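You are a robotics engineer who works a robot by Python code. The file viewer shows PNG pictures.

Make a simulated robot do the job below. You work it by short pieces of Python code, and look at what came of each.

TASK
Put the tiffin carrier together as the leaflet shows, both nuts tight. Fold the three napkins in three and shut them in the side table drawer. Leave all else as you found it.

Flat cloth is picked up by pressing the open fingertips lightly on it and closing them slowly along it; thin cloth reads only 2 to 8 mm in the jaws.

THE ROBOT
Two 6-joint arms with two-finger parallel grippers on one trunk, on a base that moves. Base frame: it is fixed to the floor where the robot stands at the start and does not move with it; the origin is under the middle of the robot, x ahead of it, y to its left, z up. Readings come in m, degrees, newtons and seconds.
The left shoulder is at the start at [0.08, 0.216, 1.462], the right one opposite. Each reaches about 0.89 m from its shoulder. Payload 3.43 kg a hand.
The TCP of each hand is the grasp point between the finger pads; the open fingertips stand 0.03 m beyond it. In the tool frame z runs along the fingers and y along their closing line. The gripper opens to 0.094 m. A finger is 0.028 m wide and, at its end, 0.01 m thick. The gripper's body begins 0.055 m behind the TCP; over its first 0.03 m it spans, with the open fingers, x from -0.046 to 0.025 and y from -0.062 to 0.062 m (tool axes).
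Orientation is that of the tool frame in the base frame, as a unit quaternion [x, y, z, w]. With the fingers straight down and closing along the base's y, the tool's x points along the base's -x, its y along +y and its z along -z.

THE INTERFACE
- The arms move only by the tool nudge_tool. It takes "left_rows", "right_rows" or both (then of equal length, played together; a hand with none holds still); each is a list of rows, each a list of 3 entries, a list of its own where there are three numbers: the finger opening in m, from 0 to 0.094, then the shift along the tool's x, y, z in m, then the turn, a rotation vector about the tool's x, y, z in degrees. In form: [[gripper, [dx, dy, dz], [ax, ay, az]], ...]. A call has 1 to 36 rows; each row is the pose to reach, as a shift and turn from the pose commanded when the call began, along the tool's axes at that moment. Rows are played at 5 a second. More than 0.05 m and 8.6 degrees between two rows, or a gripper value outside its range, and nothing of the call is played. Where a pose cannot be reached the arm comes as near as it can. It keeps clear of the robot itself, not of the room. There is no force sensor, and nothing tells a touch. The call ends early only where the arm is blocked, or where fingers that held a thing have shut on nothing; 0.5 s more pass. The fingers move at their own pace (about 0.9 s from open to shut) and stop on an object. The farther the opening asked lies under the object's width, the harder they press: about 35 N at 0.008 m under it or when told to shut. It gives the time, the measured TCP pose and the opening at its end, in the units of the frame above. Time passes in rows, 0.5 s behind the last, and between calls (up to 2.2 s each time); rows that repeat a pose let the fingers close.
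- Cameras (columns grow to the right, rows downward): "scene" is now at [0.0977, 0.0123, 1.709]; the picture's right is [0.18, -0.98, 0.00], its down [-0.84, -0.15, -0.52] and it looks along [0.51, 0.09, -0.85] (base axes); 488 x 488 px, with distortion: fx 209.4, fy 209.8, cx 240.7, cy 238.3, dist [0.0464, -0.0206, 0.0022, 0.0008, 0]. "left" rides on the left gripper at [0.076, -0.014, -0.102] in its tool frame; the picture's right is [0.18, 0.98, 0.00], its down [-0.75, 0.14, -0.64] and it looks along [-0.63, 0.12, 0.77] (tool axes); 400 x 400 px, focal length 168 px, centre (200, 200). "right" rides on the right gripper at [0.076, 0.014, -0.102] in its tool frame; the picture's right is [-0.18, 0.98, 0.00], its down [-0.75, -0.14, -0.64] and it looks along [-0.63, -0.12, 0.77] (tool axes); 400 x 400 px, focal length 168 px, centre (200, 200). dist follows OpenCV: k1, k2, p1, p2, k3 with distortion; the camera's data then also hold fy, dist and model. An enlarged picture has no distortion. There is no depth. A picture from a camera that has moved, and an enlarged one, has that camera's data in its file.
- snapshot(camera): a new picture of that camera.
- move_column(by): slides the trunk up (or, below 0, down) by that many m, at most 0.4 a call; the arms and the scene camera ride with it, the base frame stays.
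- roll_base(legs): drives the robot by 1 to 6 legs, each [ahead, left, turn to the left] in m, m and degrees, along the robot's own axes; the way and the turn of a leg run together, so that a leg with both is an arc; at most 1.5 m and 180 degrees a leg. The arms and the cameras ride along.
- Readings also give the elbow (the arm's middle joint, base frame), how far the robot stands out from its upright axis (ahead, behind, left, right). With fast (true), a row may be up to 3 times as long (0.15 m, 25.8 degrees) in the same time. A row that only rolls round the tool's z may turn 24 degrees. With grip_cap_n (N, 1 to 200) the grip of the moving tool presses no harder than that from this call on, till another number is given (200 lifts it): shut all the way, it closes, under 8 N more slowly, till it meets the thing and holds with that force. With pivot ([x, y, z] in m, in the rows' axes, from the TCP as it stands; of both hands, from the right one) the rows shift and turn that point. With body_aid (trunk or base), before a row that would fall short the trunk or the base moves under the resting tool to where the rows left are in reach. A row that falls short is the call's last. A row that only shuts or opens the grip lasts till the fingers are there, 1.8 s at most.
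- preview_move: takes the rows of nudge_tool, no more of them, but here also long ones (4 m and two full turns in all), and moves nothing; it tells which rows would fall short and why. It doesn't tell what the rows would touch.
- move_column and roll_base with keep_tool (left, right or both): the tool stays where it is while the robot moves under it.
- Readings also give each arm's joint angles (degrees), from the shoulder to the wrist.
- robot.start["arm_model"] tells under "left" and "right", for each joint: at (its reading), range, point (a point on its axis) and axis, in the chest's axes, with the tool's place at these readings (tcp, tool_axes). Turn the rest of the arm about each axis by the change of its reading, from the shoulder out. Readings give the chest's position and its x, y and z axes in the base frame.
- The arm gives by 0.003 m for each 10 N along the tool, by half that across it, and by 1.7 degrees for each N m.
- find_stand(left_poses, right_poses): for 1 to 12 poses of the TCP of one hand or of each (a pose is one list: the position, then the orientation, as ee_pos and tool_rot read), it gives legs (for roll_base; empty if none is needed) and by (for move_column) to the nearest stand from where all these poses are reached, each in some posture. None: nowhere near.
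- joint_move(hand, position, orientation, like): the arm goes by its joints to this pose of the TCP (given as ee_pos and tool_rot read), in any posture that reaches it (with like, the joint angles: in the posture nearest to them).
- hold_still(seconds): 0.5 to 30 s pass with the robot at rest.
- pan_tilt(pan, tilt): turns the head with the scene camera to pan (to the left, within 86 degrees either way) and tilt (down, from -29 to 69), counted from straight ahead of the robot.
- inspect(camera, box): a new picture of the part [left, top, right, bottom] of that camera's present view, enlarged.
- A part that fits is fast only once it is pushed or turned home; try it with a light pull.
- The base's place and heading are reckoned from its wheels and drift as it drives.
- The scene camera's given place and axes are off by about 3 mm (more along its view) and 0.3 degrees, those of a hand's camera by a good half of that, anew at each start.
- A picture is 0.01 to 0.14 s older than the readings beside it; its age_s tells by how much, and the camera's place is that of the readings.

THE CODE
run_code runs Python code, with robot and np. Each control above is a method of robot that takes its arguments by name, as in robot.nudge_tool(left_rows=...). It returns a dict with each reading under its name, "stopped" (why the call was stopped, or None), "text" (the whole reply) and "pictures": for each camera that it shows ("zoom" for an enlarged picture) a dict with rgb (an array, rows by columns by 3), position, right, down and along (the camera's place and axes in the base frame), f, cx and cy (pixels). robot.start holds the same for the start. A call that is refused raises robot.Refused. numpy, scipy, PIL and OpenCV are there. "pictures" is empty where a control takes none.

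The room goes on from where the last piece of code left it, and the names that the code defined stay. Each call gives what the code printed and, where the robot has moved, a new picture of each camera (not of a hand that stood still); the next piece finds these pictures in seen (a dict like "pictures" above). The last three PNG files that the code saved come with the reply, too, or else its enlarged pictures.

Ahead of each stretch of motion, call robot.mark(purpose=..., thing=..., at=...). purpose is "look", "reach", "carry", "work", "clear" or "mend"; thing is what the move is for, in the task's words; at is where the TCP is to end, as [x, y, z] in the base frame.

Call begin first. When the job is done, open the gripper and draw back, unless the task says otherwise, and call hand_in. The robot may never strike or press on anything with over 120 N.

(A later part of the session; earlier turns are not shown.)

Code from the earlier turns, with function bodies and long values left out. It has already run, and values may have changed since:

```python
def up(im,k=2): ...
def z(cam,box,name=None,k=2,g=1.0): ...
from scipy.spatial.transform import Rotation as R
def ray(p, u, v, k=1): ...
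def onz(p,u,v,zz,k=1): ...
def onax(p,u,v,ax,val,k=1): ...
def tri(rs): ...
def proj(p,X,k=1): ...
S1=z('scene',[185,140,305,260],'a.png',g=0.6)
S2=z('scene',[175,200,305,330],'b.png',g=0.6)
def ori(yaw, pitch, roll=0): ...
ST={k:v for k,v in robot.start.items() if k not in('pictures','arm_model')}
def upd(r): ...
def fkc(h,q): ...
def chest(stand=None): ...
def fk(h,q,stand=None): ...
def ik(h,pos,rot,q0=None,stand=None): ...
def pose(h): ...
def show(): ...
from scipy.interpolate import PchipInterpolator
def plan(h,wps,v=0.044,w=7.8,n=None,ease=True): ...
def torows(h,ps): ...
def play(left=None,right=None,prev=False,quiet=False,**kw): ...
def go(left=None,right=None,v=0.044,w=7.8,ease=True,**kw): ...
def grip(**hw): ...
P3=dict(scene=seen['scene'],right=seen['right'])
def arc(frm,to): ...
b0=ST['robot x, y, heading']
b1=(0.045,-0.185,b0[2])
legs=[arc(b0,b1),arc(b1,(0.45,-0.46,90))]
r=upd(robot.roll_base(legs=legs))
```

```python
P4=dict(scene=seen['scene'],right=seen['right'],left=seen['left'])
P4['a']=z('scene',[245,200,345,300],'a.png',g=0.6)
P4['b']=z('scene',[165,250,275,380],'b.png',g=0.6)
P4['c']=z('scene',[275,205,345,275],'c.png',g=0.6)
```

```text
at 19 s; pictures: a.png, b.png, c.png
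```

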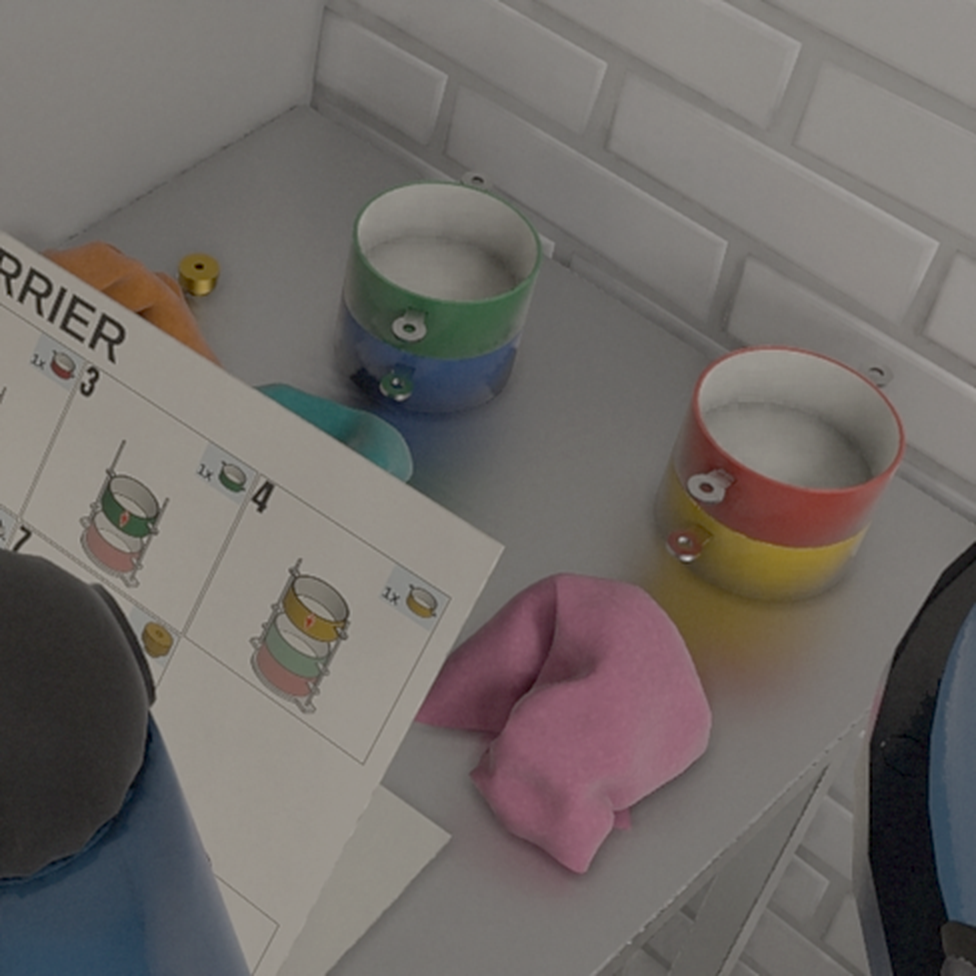

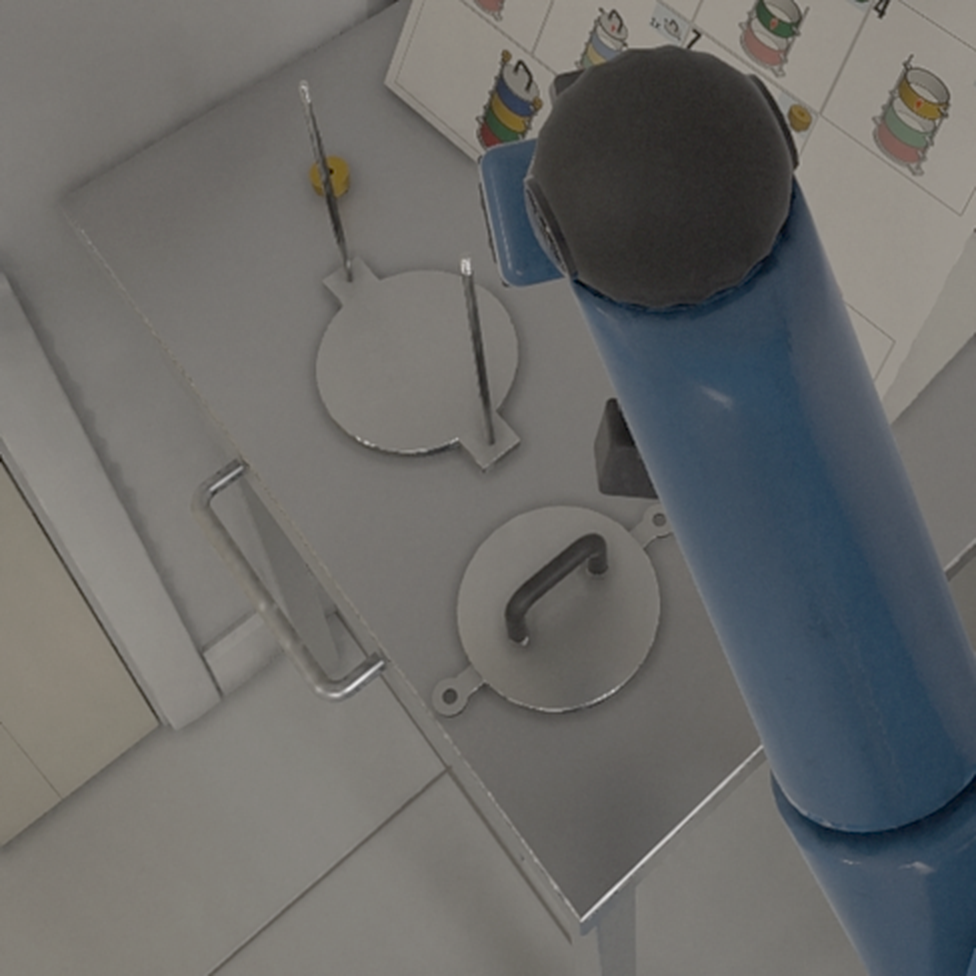

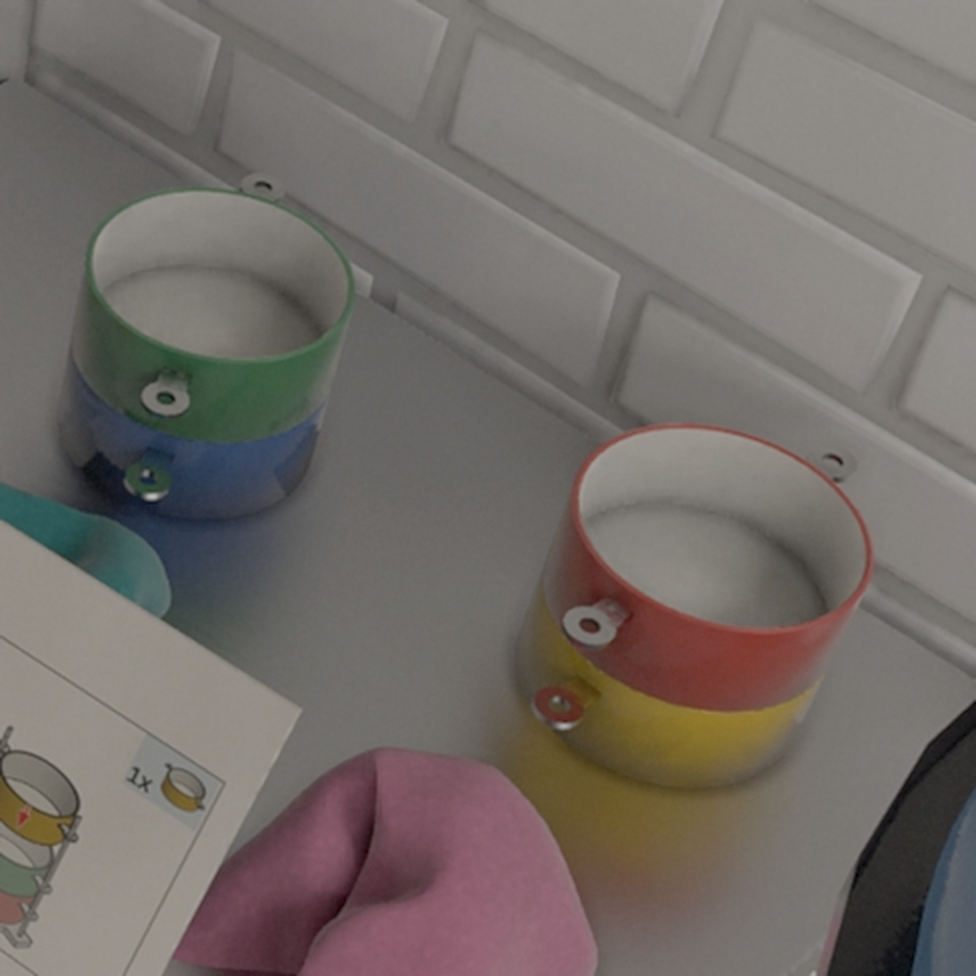

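```python
A=P4['a'];B=P4['b'];C=P4['c']
print('corner',onz(B,583,919,0.82,2),'was .5844 -.1756')
print('FL',onz(B,62,207,0.82,2))
print('rodR',onz(B,492,442,0.826,2),'rodL',onz(B,350,280,0.826,2),'was',onz(S1,542,856,0.826,2),onz(S1,300,843,0.826,2))
print('lid ears',onz(B,450,696,0.826,2),onz(B,659,520,0.826,2),'was',onz(S2,722,492,0.826,2),onz(S2,721,299,0.826,2))
print('backL',onz(A,305,105,0.82,2),'was 1.3802 0.4641')
print('nut2',onz(A,199,267,0.838,2),'nut1',onz(B,331,171,0.838,2),onz(S1,192,780,0.838,2))
print('leafTR',tri([ray(A,504,547,2),ray(S1,812,210,2)]))
print('rodtops',tri([ray(B,304,85,2),ray(S1,275,637,2)]),tri([ray(B,466,262,2),ray(S1,555,650,2)]))
print('ears g',tri([ray(C,166,397,2),ray(S1,473,204,2)]),tri([ray(C,263,186,2),ray(S1,410,98,2)]))
print('ears r',tri([ray(C,590,625,2),ray(S1,716,196,2)]),tri([ray(C,833,461,2),ray(S1,728,85,2)]))
for zz in(0.88,0.89,0.9):
    a=onz(C,166,397,zz,2);b=onz(C,263,186,zz,2);c=onz(C,590,625,zz,2);d=onz(C,833,461,zz,2)
    print(zz,a,b,np.linalg.norm(a-b),c,d,np.linalg.norm(c-d))
print('pink',onz(A,582,872,0.82,2),onz(A,710,735,0.83,2),onz(A,420,722,0.82,2),onz(A,580,580,0.87,2),'teal',onz(A,410,480,0.83,2),onz(A,280,385,0.86,2),'orange',onz(A,218,360,0.83,2),onz(A,100,245,0.86,2))
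print('stand of leaflet',onz(A,451,835,0.82,2))
```

```text
corner [ 0.586  -0.1727  0.82  ] was .5844 -.1756
FL [0.5236 0.3761 0.82  ]
rodR [0.675  0.0642 0.826 ] rodL [0.6563 0.2117 0.826 ] was [0.6774 0.0581 0.826 ] [0.6609 0.2076 0.826 ]
lid ears [ 0.5831 -0.0472  0.826 ] [ 0.7298 -0.0313  0.826 ] was [ 0.5837 -0.0486  0.826 ] [ 0.731  -0.0345  0.826 ]
backL [1.3676 0.4728 0.82  ] was 1.3802 0.4641
nut2 [1.1804 0.3657 0.838 ] nut1 [0.6824 0.2871 0.838 ] [0.6879 0.2824 0.838 ]
leafTR (array([ 0.9755, -0.0453,  1.0936]), [0.0014270261973482338, 0.0014270261973483244])
rodtops (array([0.6538, 0.204 , 1.0332]), [0.0008849865782275094, 0.00088498657822739]) (array([0.6726, 0.0591, 1.0289]), [0.00035172192876164224, 0.0003517219287615688])
ears g (array([1.1789, 0.1873, 0.9231]), [0.0011982869649875805, 0.001198286964987615]) (array([1.3019, 0.2586, 0.9245]), [0.001741455713234236, 0.0017414557132340632])
ears r (array([1.2248, 0.0104, 0.9203]), [0.0019744400473142073, 0.001974440047314453]) (array([1.3659, 0.0135, 0.9231]), [0.0023225478342251875, 0.0023225478342253575])
0.88 [1.2171 0.2181 0.88  ] [1.349 0.295 0.88 ] 0.15272173651990306 [1.2637 0.0308 0.88  ] [1.4158 0.0357 0.88  ] 0.15218703225859592
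0.89 [1.2085 0.2112 0.89  ] [1.3389 0.2872 0.89  ] 0.15091822050053688 [1.2546 0.0262 0.89  ] [1.4049 0.031  0.89  ] 0.1503898306494961
0.9 [1.1999 0.2044 0.9   ] [1.3288 0.2795 0.9   ] 0.14911470448117117 [1.2455 0.0215 0.9   ] [1.394  0.0263 0.9   ] 0.14859262904039586
pink [ 1.0648 -0.0821  0.82  ] [ 1.175  -0.0656  0.83  ] [1.0613 0.0311 0.82  ] [1.165  0.0286 0.87  ] teal [1.1702 0.1567 0.83  ] [1.1366 0.239  0.86  ] orange [1.1415 0.2983 0.83  ] [1.1246 0.3997 0.86  ]
stand of leaflet [ 1.0257 -0.0291  0.82  ]
at 19 s; pictures: none, as the robot has not moved
```

```python
robot.mark(purpose='look',thing='napkins',at=[0.69,-0.03,1.17])
r=upd(robot.pan_tilt(pan=86,tilt=22))
P5={'full':robot.snapshot(camera='scene')['pictures']['scene']}
z('scene',[0,0,488,488],'a.png',g=0.7)
```

```text
at 21 s; pictures: scene, a.png
```

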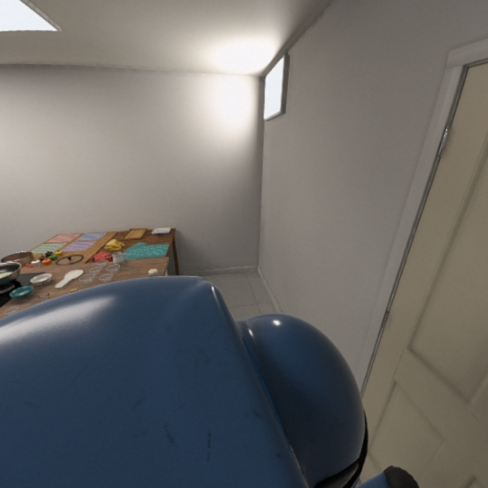

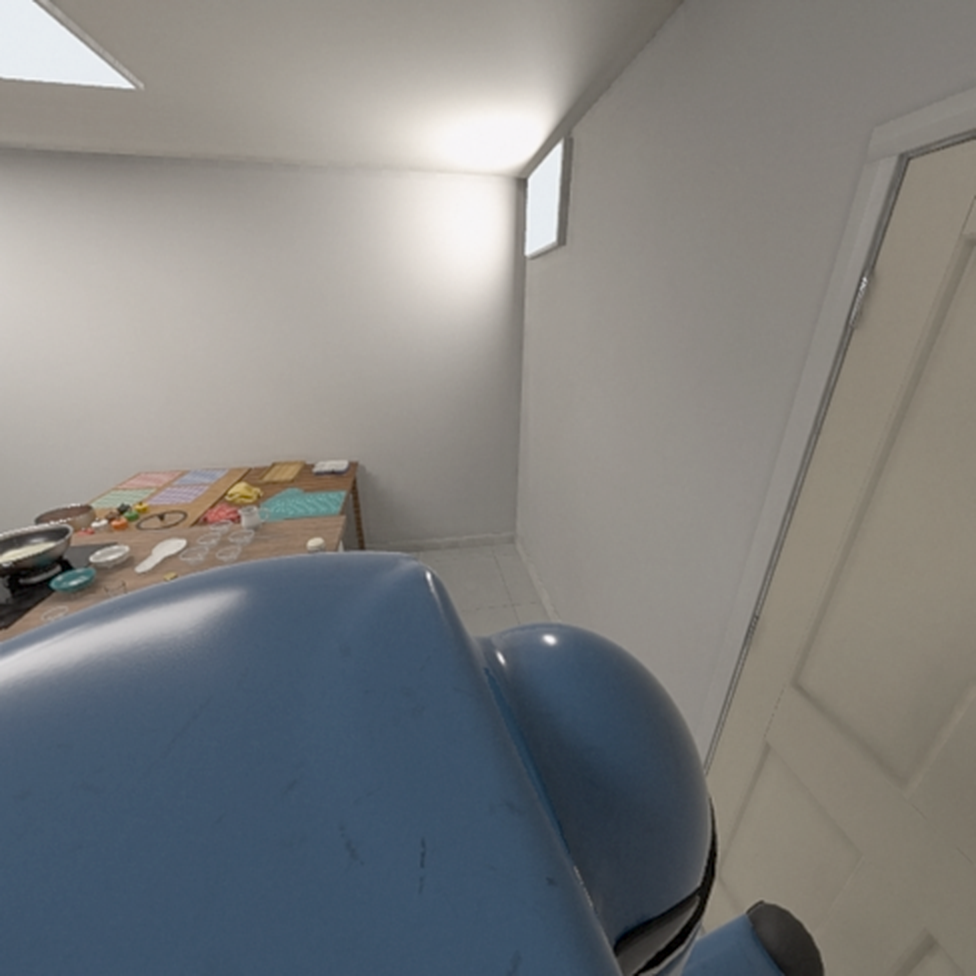

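```python
P5['a']=z('scene',[95,200,185,290],'a.png',g=0.8)
P5['b']=z('scene',[20,195,130,305],'b.png',g=0.8)
```

```text
at 21 s; pictures: a.png, b.png
```

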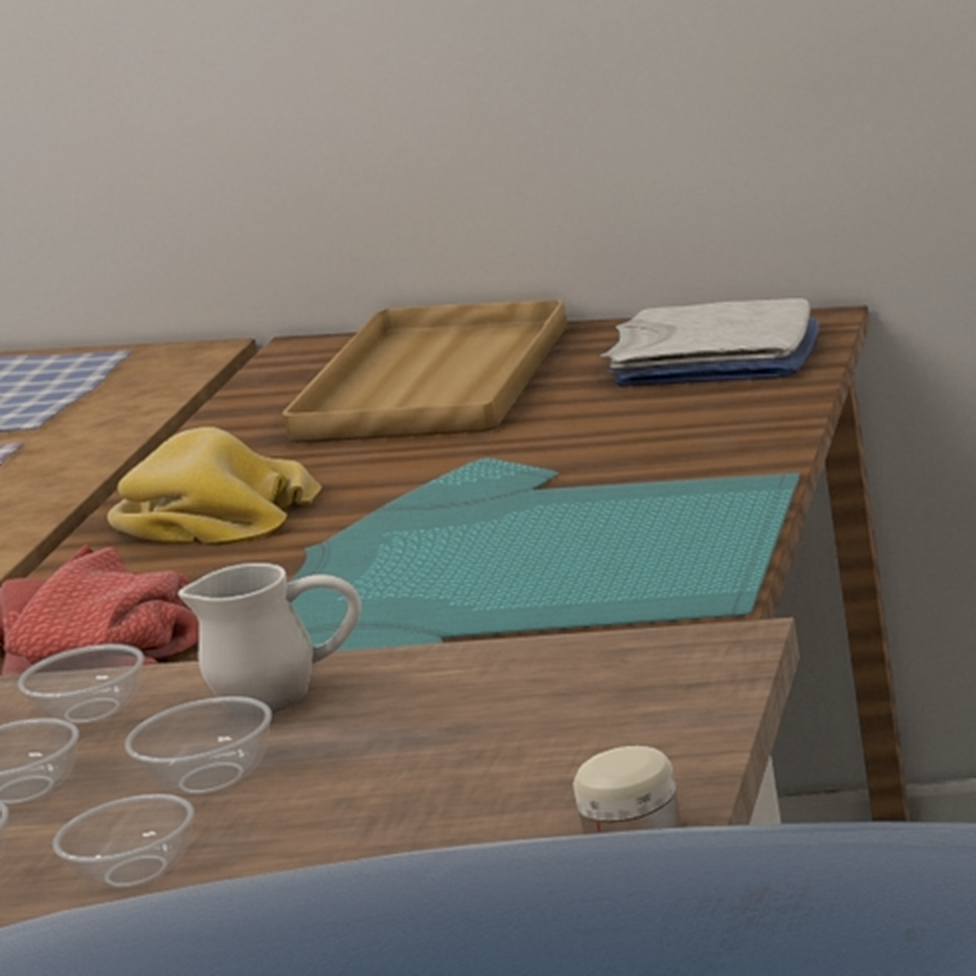

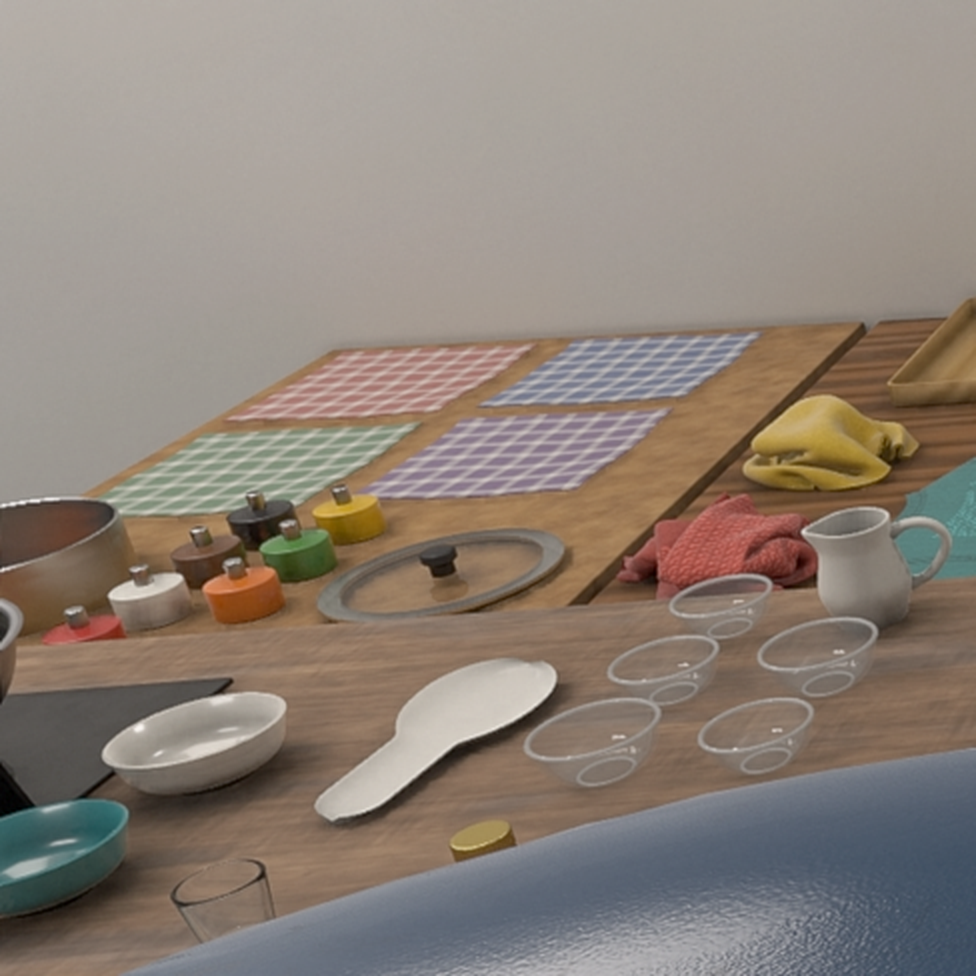

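```python
r=upd(robot.pan_tilt(pan=-30,tilt=48))
pw=z('left',[140,0,230,90],'a.png',g=0.5)
pp=z('right',[0,55,120,175],'b.png',g=0.6)
print(pw['position'])
```

```text
[ 0.1635 -0.1281  0.9651]
at 24 s; pictures: scene, a.png, b.png
```

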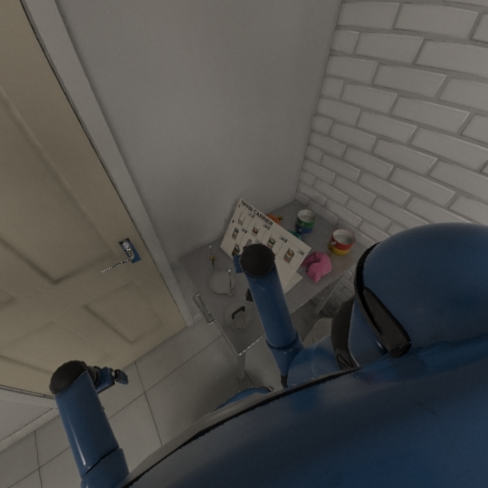

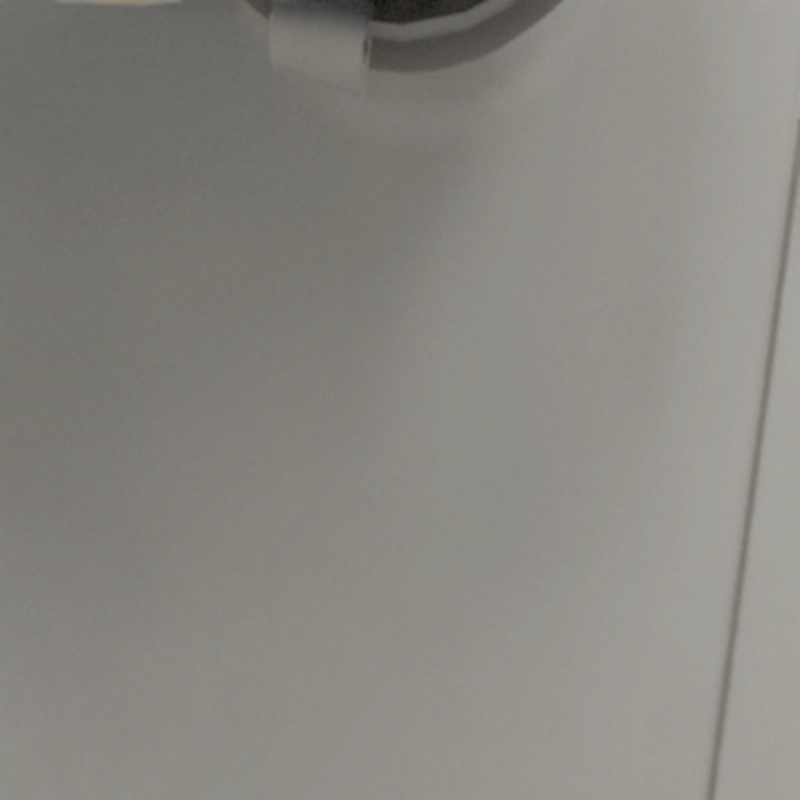

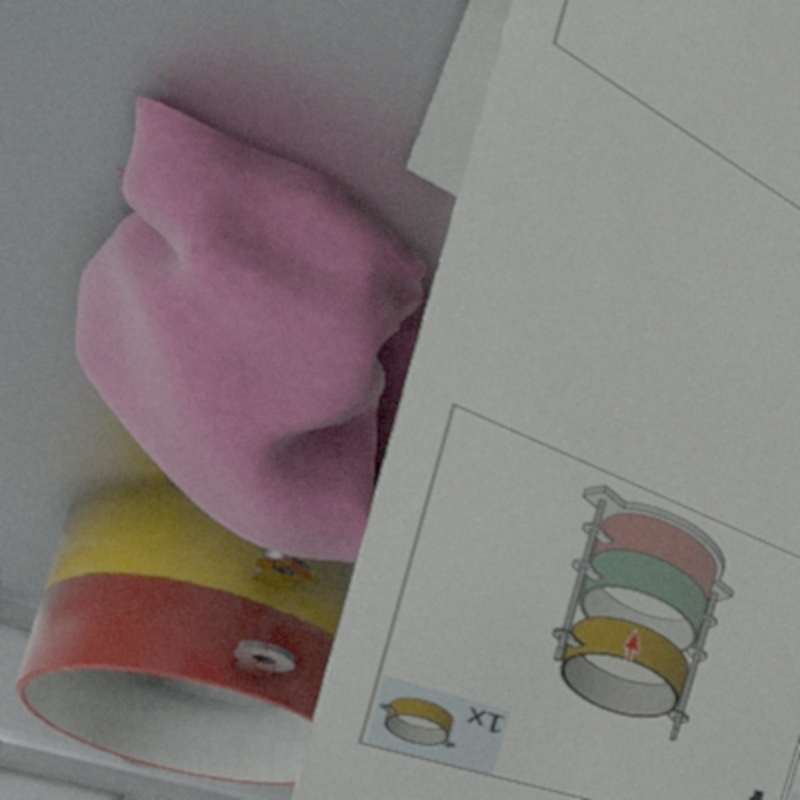

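```python
# obstacles as boxes: (centre, Rot, half sizes), in the present odometry frame
def box(c,yaw,hs,rot=None): return (np.array(c,float),(R.from_euler('z',yaw,degrees=True) if rot is None else rot).as_matrix(),np.array(hs,float))
def sdbox(P,b):
    q=np.abs((P-b[0])@b[1])-b[2]
    return np.linalg.norm(np.maximum(q,0),axis=1)+np.minimum(q.max(1),0)
def mkleaf(BL,BR,TR):
    BL,BR,TR=map(np.array,(BL,BR,TR)); ey=(BL-BR)/np.linalg.norm(BL-BR); ez=TR-BR; ez-=ey*(ez@ey); Hh=np.linalg.norm(ez); ez/=Hh
    return ((BL+BR)/2+ez*Hh/2,np.stack([np.cross(ey,ez),ey,ez],1),np.array([0.003,np.linalg.norm(BL-BR)/2,Hh/2]))
OB={'table':box((0.977,0.149,0.80),6.3,(0.425,0.277,0.02)),
    'leaf':mkleaf((0.753,0.344,0.822),(0.836,-0.070,0.822),(0.987,-0.040,1.084)),
    'counter':box((1.26,-1.52,0.45),6.3,(0.32,1.0,0.45)),
    'wallB':box((1.50,0.2,1.2),6.3,(0.1,3,1.2)),
    'wallL':box((0.9,0.53,1.2),6.3,(3,0.1,1.2)),
    'rodR':box((0.675,0.064,0.925),0,(0.003,0.003,0.105)),'rodL':box((0.656,0.212,0.925),0,(0.003,0.003,0.105)),
    'pink':box((1.125,0.0,0.85),0,(0.065,0.075,0.035)),'teal':box((1.11,0.21,0.85),0,(0.07,0.07,0.03)),'orange':box((1.08,0.35,0.85),0,(0.07,0.07,0.03)),
    'lid':box((0.656,-0.039,0.845),6,(0.03,0.006,0.025))}
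def handpts(h,w):
    s=1 if h=='right' else -1; pts=[]
    yb=max(0.05,w/2+0.015)
    for x in(-0.046,-0.01,0.025):
        for y in(-yb,0,yb):
            for zz in(-0.055,-0.085): pts.append((x,y,zz,0))
    for x in(-0.03,0.03):
        for y in(-0.05,0.05): pts.append((x,y,-0.115,0))
    for x in(-0.014,0.014):
        for y in(-w/2-0.01,-w/2,w/2,w/2+0.01):
            for zz in(0.03,0,-0.03): pts.append((x,y,zz,0))
    pts+= [(0.082,0.014*s,-0.112,0.026),(0.05,0.005*s,-0.125,0.015),(0,0,-0.135,0.04),(0,0,-0.17,0.04)]
    return np.array(pts)
def bodypts(h,q,w,stand=None):
    p,Rm,J=fk(h,q,stand); H=handpts(h,w)
    out={'hand':np.c_[p+H[:,:3]@Rm.T,H[:,3]]}
    seg=lambda a,b,r,n=12:np.c_[a+np.linspace(0,1,n)[:,None]*(b-a),np.full(n,r)]
    out['upper']=np.r_[seg(J[1],J[3],0.058),[[*J[1],0.085]]]
    out['fore']=np.r_[seg(J[3],J[4],0.048,5),seg(J[4],J[5],0.041),[[*J[5],0.046]]]
    return out
def check(h,ps,stand=None,q0=None,skip=(),verbose=True,thr=0.03):
    q=np.array(ST[h+'_joint angles'] if q0 is None else q0,float); worst={};emax=0;Q=[]
    for i,(p,r,g) in enumerate(ps):
        q,e=ik(h,p,r,q,stand);emax=max(emax,e);Q.append(q)
        for part,P in bodypts(h,q,g,stand).items():
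            for n,b in OB.items():
                if n in skip: continue
                d=(sdbox(P[:,:3],b)-P[:,3]).min()
                if d<worst.get((part,n),(9,))[0]: worst[(part,n)]=(round(float(d),3),i)
    Q=np.array(Q)
    if verbose:
        print(h,len(ps),'rows, ik err',round(emax,4),'q end',Q[-1].round(0),'min',Q.min(0).round(0),'max',Q.max(0).round(0),'step',np.abs(np.diff(Q,axis=0)).max().round(0) if len(Q)>1 else 0)
        print('   near:',{k:v for k,v in worst.items() if v[0]<thr})
    return Q,emax,worst
for rl in (160,-160):
    print(ik('right',np.array([0.92,-0.27,1.02]),ori(25,10,rl),[60,0,0,120,0,-100,150]))
wps=[((0.79,-0.17,1.12),ori(45,22,-80),0.06),((0.92,-0.27,1.03),ori(25,10,-160),0.05)]
ps=plan('right',wps);check('right',ps);
```

```text
(array([  68.2705,  -14.3498,    0.    ,  133.1277,    0.4876, -108.795 ,  157.5049]), 2.136489929418382e-09)
(array([  83.5244,  -17.7116,    0.    ,  133.712 ,   10.8922, -104.4327,  172.    ]), 0.06548345915496084)
right 17 rows, ik err 0.0366 q end [  68.  -14.    0.  134.    0. -111. -162.] min [  -1.  -19.    0.  134.  -16. -115. -162.] max [  68.   -2.    0.  147.    3. -111.    8.] step 14.0
   near: {}
at 24 s; pictures: none, as the robot has not moved
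```

```python
wps=[((0.815,-0.10,1.125),ori(45,30,75),0.06),((0.98,-0.25,1.06),ori(25,14,160),0.05)]
ps=plan('right',wps);Q,_,_=check('right',ps,thr=0.06);print(Q.round(0))
play(right=ps,prev=True);
```

```text
right 28 rows, ik err 0.0014 q end [  69.   -3.    0.  130.    1. -113.  157.] min [  -2.  -11.    0.  130.  -16. -114.   17.] max [  69.   -1.    0.  147.    1. -108.  157.] step 7.0
   near: {}
[[  -2.   -1.    0.  147.  -15. -114.   17.]
 [  -1.   -2.    0.  147.  -15. -113.   23.]
 [   0.   -3.    0.  147.  -15. -112.   30.]
 [   2.   -4.    0.  147.  -16. -111.   37.]
 [   3.   -5.    0.  147.  -16. -111.   43.]
 [   4.   -5.    0.  147.  -16. -110.   50.]
 [   6.   -6.    0.  147.  -16. -110.   56.]
 [   8.   -7.    0.  147.  -16. -109.   62.]
 [  10.   -8.    0.  147.  -16. -109.   68.]
 [  12.   -8.    0.  147.  -15. -108.   74.]
 [  14.   -9.    0.  147.  -15. -108.   80.]
 [  17.  -10.    0.  147.  -14. -108.   85.]
 [  20.  -10.    0.  147.  -13. -108.   90.]
 [  24.  -10.    0.  146.  -11. -108.   95.]
 [  28.  -11.    0.  146.  -10. -108.  100.]
 [  32.  -11.    0.  145.   -9. -108.  105.]
 [  35.  -11.    0.  144.   -8. -108.  109.]
 [  39.  -11.    0.  144.   -7. -108.  114.]
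 [  43.  -11.    0.  143.   -6. -108.  118.]
 [  46.  -10.    0.  142.   -5. -109.  123.]
 [  50.  -10.    0.  141.   -4. -109.  127.]
 [  53.   -9.    0.  139.   -3. -109.  132.]
 [  56.   -8.    0.  138.   -2. -110.  137.]
 [  60.   -7.    0.  136.   -2. -111.  141.]
 [  63.   -6.    0.  135.   -1. -111.  146.]
 [  66.   -5.    0.  133.   -0. -112.  151.]
 [  68.   -4.    0.  131.    1. -113.  155.]
 [  69.   -3.    0.  130.    1. -113.  157.]]
28 rows: right hand would fall short: row 6, 7, 8, 9, 10, 25 (row 6: joint 3 at its end (1 is at the shoulder); short by 0.011 m and 8.0 degrees; another posture of the arm reaches the last pose; with body_aid the robot looks for a place from which the rows are in reach)
at 24 s; pictures: scene
```

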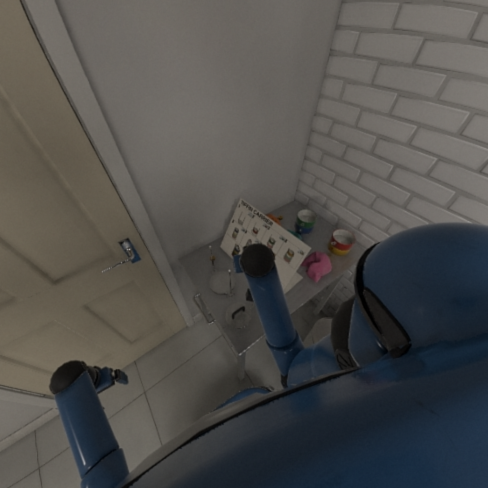

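```python
wps=[((0.785,-0.095,1.06),ori(48,28,70),0.06),((0.96,-0.26,1.00),ori(25,12,160),0.05)]
ps=plan('right',wps);Q,e,wz=check('right',ps,thr=0.06)
r=play(right=ps,prev=True)
if 'short' not in r['text']:
    robot.mark(purpose='reach',thing='red tin',at=[0.96,-0.26,1.0])
    play(right=ps); show()
```

```text
right 28 rows, ik err 0.0 q end [  70.  -10.    0.  125.    1. -103.  156.] min [  -2.  -19.    0.  125.  -15. -113.   17.] max [ 70.  -2.   0. 146.   1. -94. 156.] step 7.0
   near: {}
28 rows: right hand would fall short: row 16, 17, 18, 19, 20, 21, 22, 23, 24, 25, 26, 27, 28 (row 16: the arm would meet the robot's body; short by 0.004 m and 2.0 degrees; another posture of the arm reaches the last pose; with body_aid the robot looks for a place from which the rows are in reach)
at 24 s; pictures: scene
```

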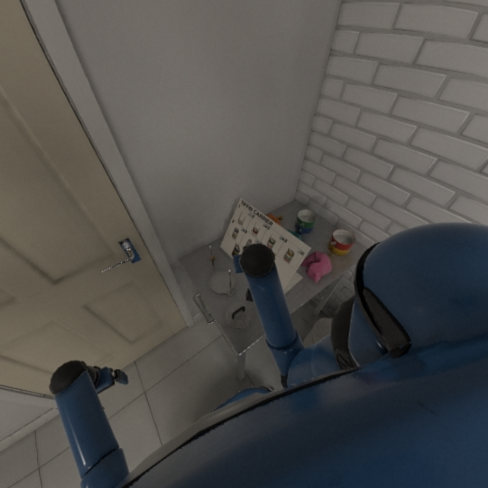

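```python
def jwps(h,qs,g=None,m=4,stand=None):
    q0=np.array(ST[h+'_joint angles'],float); qs=[q0]+[np.array(q,float) for q in qs]
    s=np.r_[0,np.cumsum([np.abs(qs[i+1]-qs[i]).max() for i in range(len(qs)-1)])]
    f=PchipInterpolator(s,np.array(qs)); out=[]
    for x in np.linspace(0,s[-1],m*(len(qs)-1)+1)[1:]:
        p,Rm,_=fk(h,f(x),stand); out.append((p,R.from_matrix(Rm),g))
    return out
wps=jwps('right',[[25,-2,0,128,-8,-112,80],[66,4,0,116,1,-108,158]],0.05)
for w_ in wps: print(w_[0],w_[1].as_matrix()[:,2])
ps=plan('right',wps);Q,e,wz=check('right',ps,thr=0.08)
r=play(right=ps,prev=True)
```

```text
[ 0.7283 -0.0336  1.1325] [ 0.2315  0.3978 -0.8878]
[ 0.7661 -0.0406  1.1006] [ 0.239   0.2963 -0.9247]
[ 0.8054 -0.0542  1.0735] [ 0.2294  0.2103 -0.9503]
[ 0.845  -0.0742  1.0517] [ 0.2082  0.1452 -0.9672]
[ 0.8866 -0.0978  1.0362] [ 0.1842  0.1048 -0.9773]
[ 0.9311 -0.1261  1.0272] [ 0.1664  0.0882 -0.9821]
[ 0.9778 -0.1619  1.0248] [ 0.1634  0.09   -0.9824]
[ 1.0245 -0.2082  1.029 ] [ 0.1822  0.1017 -0.978 ]
right 28 rows, ik err 0.0 q end [  66.    4.    0.  116.    1. -108.  158.] min [  -1.   -2.    0.  116.  -14. -114.   16.] max [  66.    4.    0.  146.    1. -108.  158.] step 6.0
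   near: {('hand', 'leaf'): (0.027, 16)}
28 rows: right hand would fall short: row 25, 26, 27, 28 (row 25: joint 6 at its end (1 is at the shoulder); short by 0.003 m and 43.0 degrees; another posture of the arm reaches the last pose; with body_aid the robot looks for a place from which the rows are in reach)
at 24 s; pictures: scene
```

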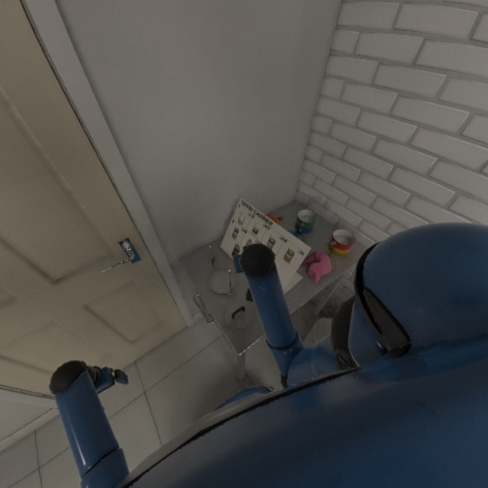

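```python
def torows(h,ps):
    p0,r0=pose(h); out=[];last=np.zeros(3)
    for p,r,g in ps:
        rv=np.degrees((r0.inv()*r).as_rotvec()); n=np.linalg.norm(rv)
        if n>1:
            alt=rv*(n-360)/n
            if np.linalg.norm(alt-last)<np.linalg.norm(rv-last): rv=alt
        last=rv
        out.append([round(min(max(g,0),0.094),4),r0.inv().apply(p-p0).round(5).tolist(),rv.round(3).tolist()])
    return out
def okprev(**kw):
    r=play(prev=True,**kw); return 'short' not in r['text']
wps=jwps('right',[[36,-4,0,127,-8,-110,75],[70,2,0,116,1,-106,158]],0.05)
ps=plan('right',wps);Q,e,wz=check('right',ps,thr=0.08)
if okprev(right=ps) and min(v[0] for v in wz.values())>0.035:
    robot.mark(purpose='reach',thing='red tin',at=ps[-1][0].tolist())
    play(right=ps); show()
```

```text
right 28 rows, ik err 0.0 q end [  70.    2.    0.  116.    1. -106.  158.] min [  -0.   -4.    0.  116.  -14. -114.   16.] max [  70.    2.    0.  146.    1. -106.  158.] step 6.0
   near: {('hand', 'leaf'): (0.043, 13)}
28 rows: every row is in reach
right 28 rows; off mm [ 0.2 -0.2 -0.2] deg [ 0.1   0.13 -0.02] w 0.0495
left [ 0.1489 -0.051   0.8639] z [-0.004  0.01  -1.   ] y [-1.    -0.009  0.004] w 0.094 q [13.6, -2.7, 0.0, 94.2, 0.0, -90.8, -13.7] elb [0.228, -0.362, 1.098]
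right [ 1.0278 -0.2368  1.0166] z [ 0.187  0.09  -0.978] y [ 0.675 -0.735  0.061] w 0.0495 q [70.1, 2.1, 0.0, 115.9, 1.1, -106.1, 157.9] elb [0.711, -0.359, 1.101]
base [0.4467, -0.4577, 90.9] chest [0.4488, -0.4589, 1.4616] out [0.46, 0.36, 0.37, 0.65] t 29.8
at 30 s; pictures: scene, right
```

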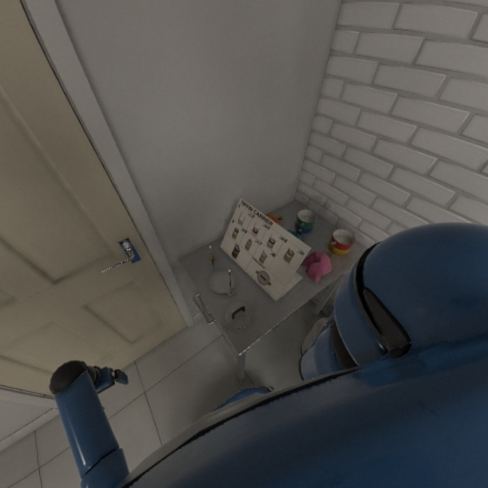

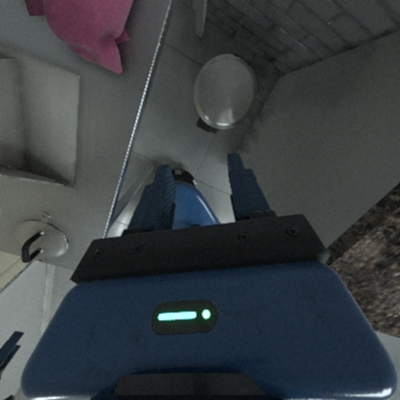

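```python
P6=dict(scene=seen['scene'],right=seen['right'])
P6['a']=z('right',[95,130,255,290],'a.png',g=0.6)
P6['b']=z('right',[0,0,200,200],'b.png',g=0.6)
P6['c']=z('scene',[190,320,330,460],'c.png',g=0.6)
```

```text
at 30 s; pictures: a.png, b.png, c.png
```

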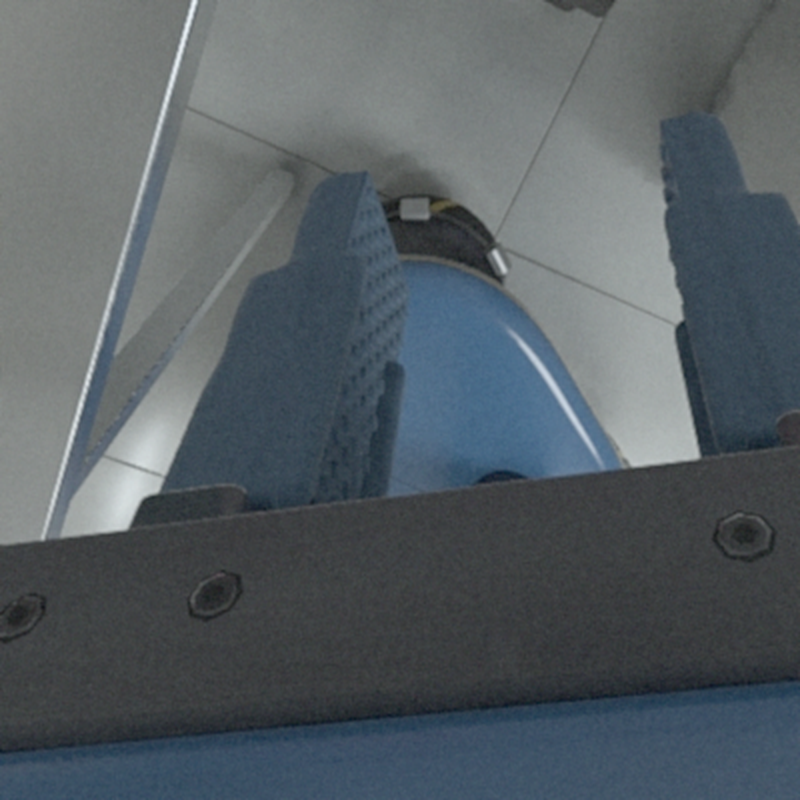

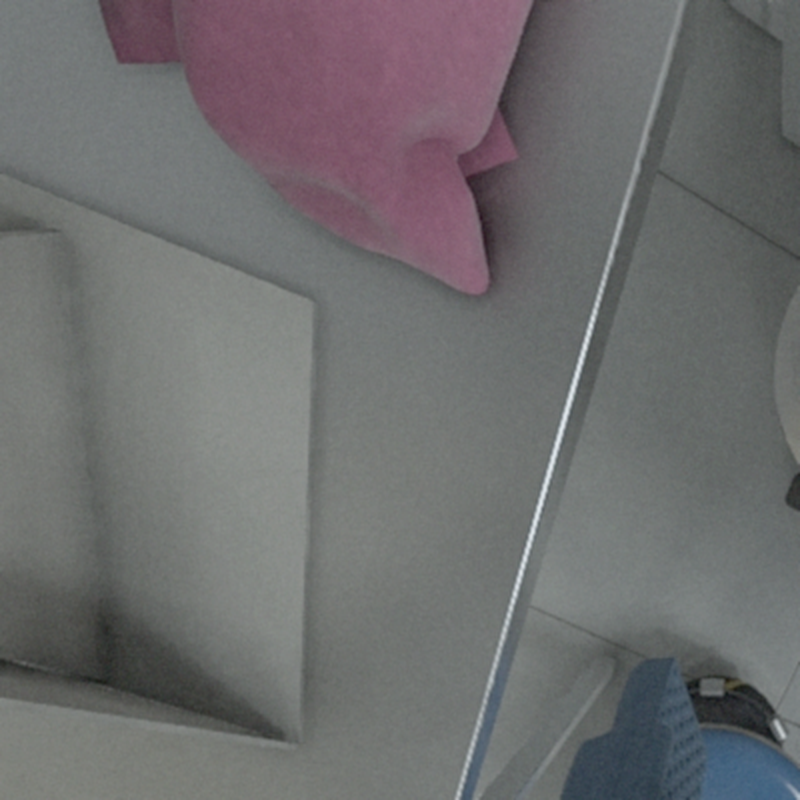

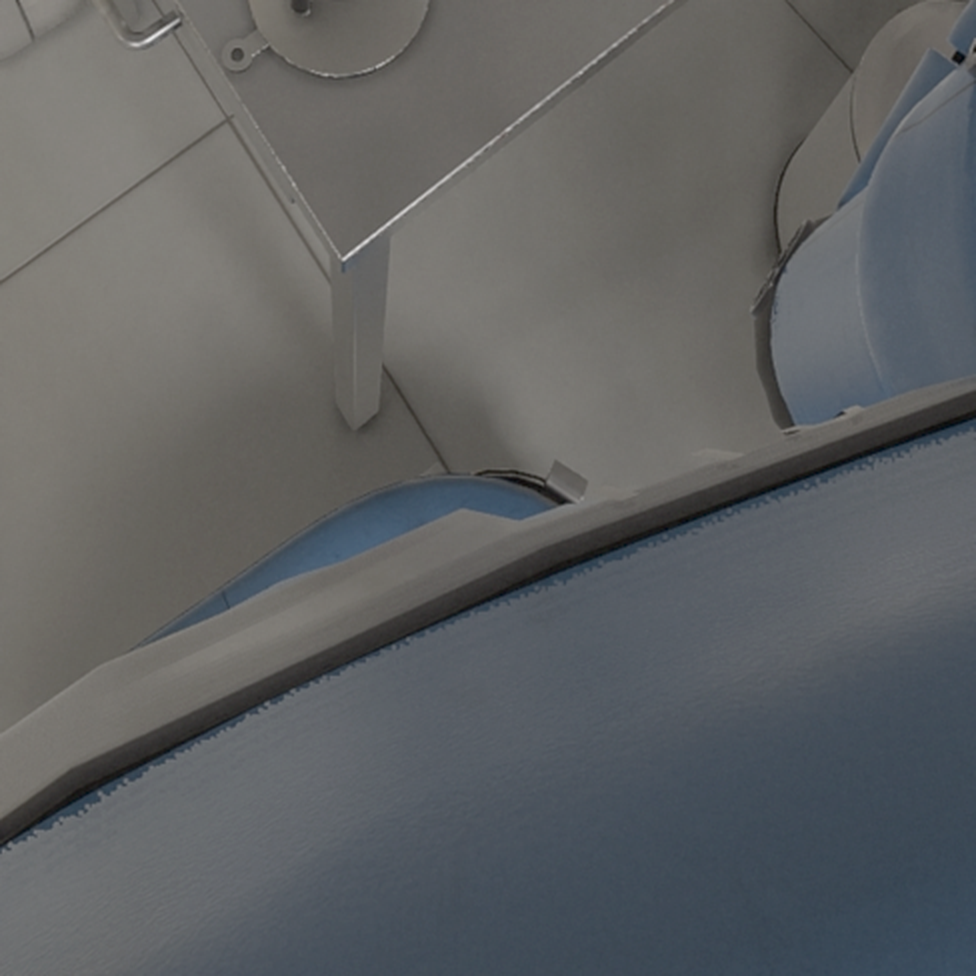

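```python
def rel(X,b=None):
    x,y,ps=ST['robot x, y, heading'] if b is None else b
    return R.from_euler('z',-ps,degrees=True).apply(np.array(X)-[x,y,0])
for zz in (0.15,0.2,0.25):
    print(zz,'hand',[rel(onz(P6['a'],u,v,zz,2))[:2].round(3).tolist() for u,v in[(405,257),(470,272),(510,295),(560,365),(625,465)]])
    print(zz,'scene',[rel(onz(P6['c'],u,v,zz,2))[:2].round(3).tolist() for u,v in[(145,642),(300,530),(380,487),(430,475),(500,480),(555,503)]])
print('wheel',[rel(onz(P6['a'],u,v,0.08,2))[:2].round(3).tolist() for u,v in[(385,205),(420,195),(470,210),(508,265)]],rel(onz(P6['c'],560,462,0.08,2)),rel(onz(P6['c'],587,485,0.08,2)))
print('leg',onz(P6['c'],356,431,0,2),onz(P6['c'],379,410,0,2),onz(P6['c'],336,405,0,2),onz(P6['a'],295,178,0,2))
print('counter foot',onz(P6['a'],712,112,0,2),onz(P6['a'],775,5,0,2))
print('counter top edge',onz(P6['right'],330,246,0.9),onz(P6['right'],399,182,0.9))
print('bin pedal',onz(P6['right'],205,130,0.02),onz(P6['right'],225,128,0.3))
print('leaflet foot',onz(P6['b'],313,300,0.823,2),onz(P6['b'],300,742,0.823,2),onz(P6['b'],62,232,0.825,2),onz(P6['b'],105,625,0.825,2))
print('pink',onz(P6['b'],485,292,0.825,2),onz(P6['b'],516,157,0.822,2),onz(P6['b'],120,62,0.822,2))
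```

```text
0.15 hand [[0.149, -0.234], [0.07, -0.257], [0.01, -0.256], [-0.099, -0.202], [-0.267, -0.111]]
0.15 scene [[0.256, 0.067], [0.257, -0.081], [0.249, -0.156], [0.234, -0.198], [0.2, -0.249], [0.162, -0.282]]
0.2 hand [[0.154, -0.254], [0.079, -0.276], [0.022, -0.275], [-0.082, -0.224], [-0.241, -0.137]]
0.2 scene [[0.251, 0.063], [0.252, -0.079], [0.244, -0.152], [0.23, -0.193], [0.197, -0.243], [0.16, -0.274]]
0.25 hand [[0.159, -0.274], [0.088, -0.295], [0.034, -0.294], [-0.064, -0.246], [-0.215, -0.164]]
0.25 scene [[0.246, 0.06], [0.247, -0.078], [0.239, -0.149], [0.226, -0.188], [0.194, -0.236], [0.158, -0.266]]
wheel [[0.198, -0.256], [0.165, -0.291], [0.1, -0.306], [0.019, -0.266]] [ 0.1883 -0.3143  0.08  ] [ 0.1616 -0.3254  0.08  ]
leg [ 0.6113 -0.1409  0.    ] [ 0.6397 -0.1368  0.    ] [ 0.6047 -0.1123  0.    ] [ 0.641  -0.1381  0.    ]
counter foot [ 1.0129 -0.5691  0.    ] [ 1.16   -0.5546  0.    ]
counter top edge [ 1.0168 -0.5344  0.9   ] [ 1.1569 -0.5171  0.9   ]
bin pedal [ 1.0155 -0.3098  0.02  ] [ 1.0859 -0.3563  0.3   ]
leaflet foot [ 1.0219 -0.0345  0.823 ] [ 0.8393 -0.0727  0.823 ] [0.9958 0.042  0.825 ] [0.8541 0.0119 0.825 ]
pink [ 1.0577 -0.0873  0.825 ] [ 1.0993 -0.082   0.822 ] [1.0529 0.0335 0.822 ]
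at 30 s; pictures: none, as the robot has not moved
```

```python
for c,yaw,pit in [((1.31,0.215),57,30),((1.31,0.215),57,45),((1.31,0.215),57,60),((1.36,-0.015),45,20),((1.36,-0.015),45,40),((1.36,-0.015),45,0),((1.18,0.366),70,55),((1.2,-0.02),45,0),((1.25,-0.02),45,0),((1.3,-0.02),45,0)]:
    r=robot.find_stand(right_poses=[[c[0],c[1],0.88]+list(ori(yaw,pit,160).as_quat())]); print(c,pit,r['legs'],r['by'])
def W(X): # robot axes -> world
    x,y,ps=ST['robot x, y, heading']; return R.from_euler('z',ps,degrees=True).apply(X)+[x,y,0]
psi=ST['robot x, y, heading'][2]
def probe(h,qs_list,n=36):
    qs=[np.array(ST[h+'_joint angles'],float)]+[np.array(q,float) for q in qs_list]
    ps=[];Qs=[]
    per=[n//len(qs_list)]*len(qs_list)
    for i,m in enumerate(per):
        for t in np.linspace(0,1,m+1)[1:]:
            q=qs[i]*(1-t)+qs[i+1]*t;p,Rm,_=fk(h,q);ps.append((p,R.from_matrix(Rm),0.0));Qs.append(q)
    r=robot.preview_move(**{h+'_rows':torows(h,ps)})
    return r,ps,Qs
import re
def firstbad(r):
    m=re.search(r'\(row (\d+): ([^;]*);',r['text']); return (int(m.group(1)),m.group(2)) if m else (None,None)
for q2,q4 in[(-35,15),(-45,40),(-55,70),(-60,90),(-50,90),(-40,70),(-30,40)]:
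    for s in (1,):
        r,ps,Qs=probe('left',[[0,q2,0,q4,90*s,20,0],[0,q2,0,q4,90*s,-60,0]])
        i,why=firstbad(r)
        print(q2,q4,i,why,None if i is None else rel(ps[i-1][0]).round(3),rel(ps[17][0]).round(3),rel(ps[-1][0]).round(3))
```

```text
(1.31, 0.215) 30 None None
(1.31, 0.215) 45 None None
(1.31, 0.215) 60 [[0.0, -0.075, 0.0], [0.0, 0.0, 15.0]] -0.4
(1.36, -0.015) 20 None None
(1.36, -0.015) 40 [[0.0, -0.075, 0.0]] -0.4
(1.36, -0.015) 0 None None
(1.18, 0.366) 55 None None
(1.2, -0.02) 0 [[0.0, -0.075, 0.0]] -0.2
(1.25, -0.02) 0 [[0.0, -0.075, 0.0]] -0.3
(1.3, -0.02) 0 None None
-35 15 10 the arm would meet the robot's body [0.151 0.143 0.628] [-0.306  0.285  0.677] [-0.277  0.038  0.761]
-45 40 10 the arm would meet the robot's body [0.185 0.146 0.666] [-0.231  0.285  0.674] [-0.225  0.037  0.764]
-55 70 11 the arm would meet the robot's body [0.207 0.158 0.725] [-0.099  0.284  0.721] [-0.124  0.037  0.808]
-60 90 13 the arm would meet the robot's body [0.2   0.185 0.783] [0.008 0.284 0.788] [-0.039  0.036  0.866]
-50 90 23 the arm would meet the robot's body [0.133 0.205 0.777] [0.126 0.283 0.786] [0.067 0.036 0.855]
-40 70 23 the arm would meet the robot's body [0.104 0.205 0.69 ] [0.099 0.283 0.7  ] [0.052 0.036 0.778]
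-30 40 23 the arm would meet the robot's body [-0.015  0.206  0.609] [-0.017  0.284  0.621] [-0.034  0.036  0.709]
at 30 s; pictures: scene
```

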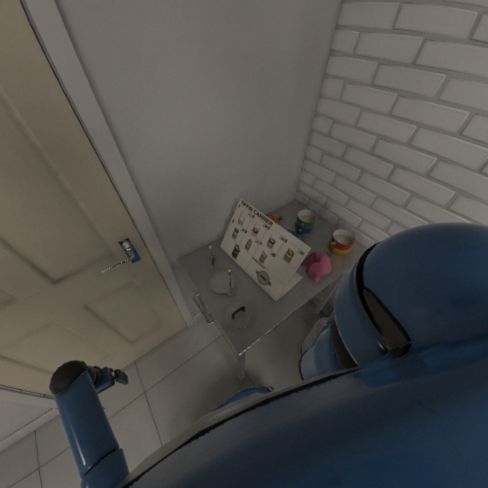

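```python
wps=jwps('right',[[74,50,0,16,1,-112,160]],0.094)
for w_ in wps: print(w_[0],w_[1].as_matrix()[:,2])
OB['counter']=box((1.252,-1.513,0.45),6.6,(0.315,1.0,0.45))
print(sdbox(np.array([[1.0168,-0.5344,0.9],[1.1569,-0.5171,0.9],[0.832,-0.556,0.9]]),OB['counter']))
ps=plan('right',wps);Q,e,wz=check('right',ps,thr=0.08)
if okprev(right=ps) and min(v[0] for v in wz.values())>0.035:
    robot.mark(purpose='look',thing='room for the base beside the side table',at=ps[-1][0].tolist())
    play(right=ps); show()
    P7=dict(right=z('right',[0,0,400,400],'a.png',g=0.6))
```

```text
[ 1.069  -0.2297  0.9609] [-0.0483  0.002  -0.9988]
[ 1.0902 -0.2304  0.9305] [-0.2834 -0.0766 -0.9559]
[ 1.0917 -0.2381  0.9274] [-0.5035 -0.1416 -0.8523]
[ 1.074  -0.2515  0.9518] [-0.694  -0.1896 -0.6946]
[0.     0.0002 0.    ]
right 9 rows, ik err 0.0 q end [  74.   50.    0.   16.    1. -112.  160.] min [  70.    5.    0.   16.    1. -112.  158.] max [  74.   50.    0.  109.    1. -106.  160.] step 16.0
   near: {}
9 rows: every row is in reach
right 9 rows; off mm [-0.5  0.4  0. ] deg [-0.11 -0.31 -0.05] w 0.0936
left [ 0.1489 -0.051   0.8639] z [-0.004  0.01  -1.   ] y [-1.    -0.009  0.004] w 0.094 q [13.6, -2.7, 0.0, 94.2, 0.0, -90.8, -13.7] elb [0.227, -0.362, 1.098]
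right [ 1.0735 -0.2511  0.9518] z [-0.69  -0.19  -0.698] y [ 0.49  -0.833 -0.257] w 0.0936 q [74.0, 47.9, 0.0, 20.4, 1.0, -114.2, 160.3] elb [0.945, -0.293, 1.246]
base [0.4466, -0.4577, 90.9] chest [0.4489, -0.4589, 1.4615] out [0.46, 0.36, 0.37, 0.83] t 32.0
at 32 s; pictures: scene, right, a.png
```

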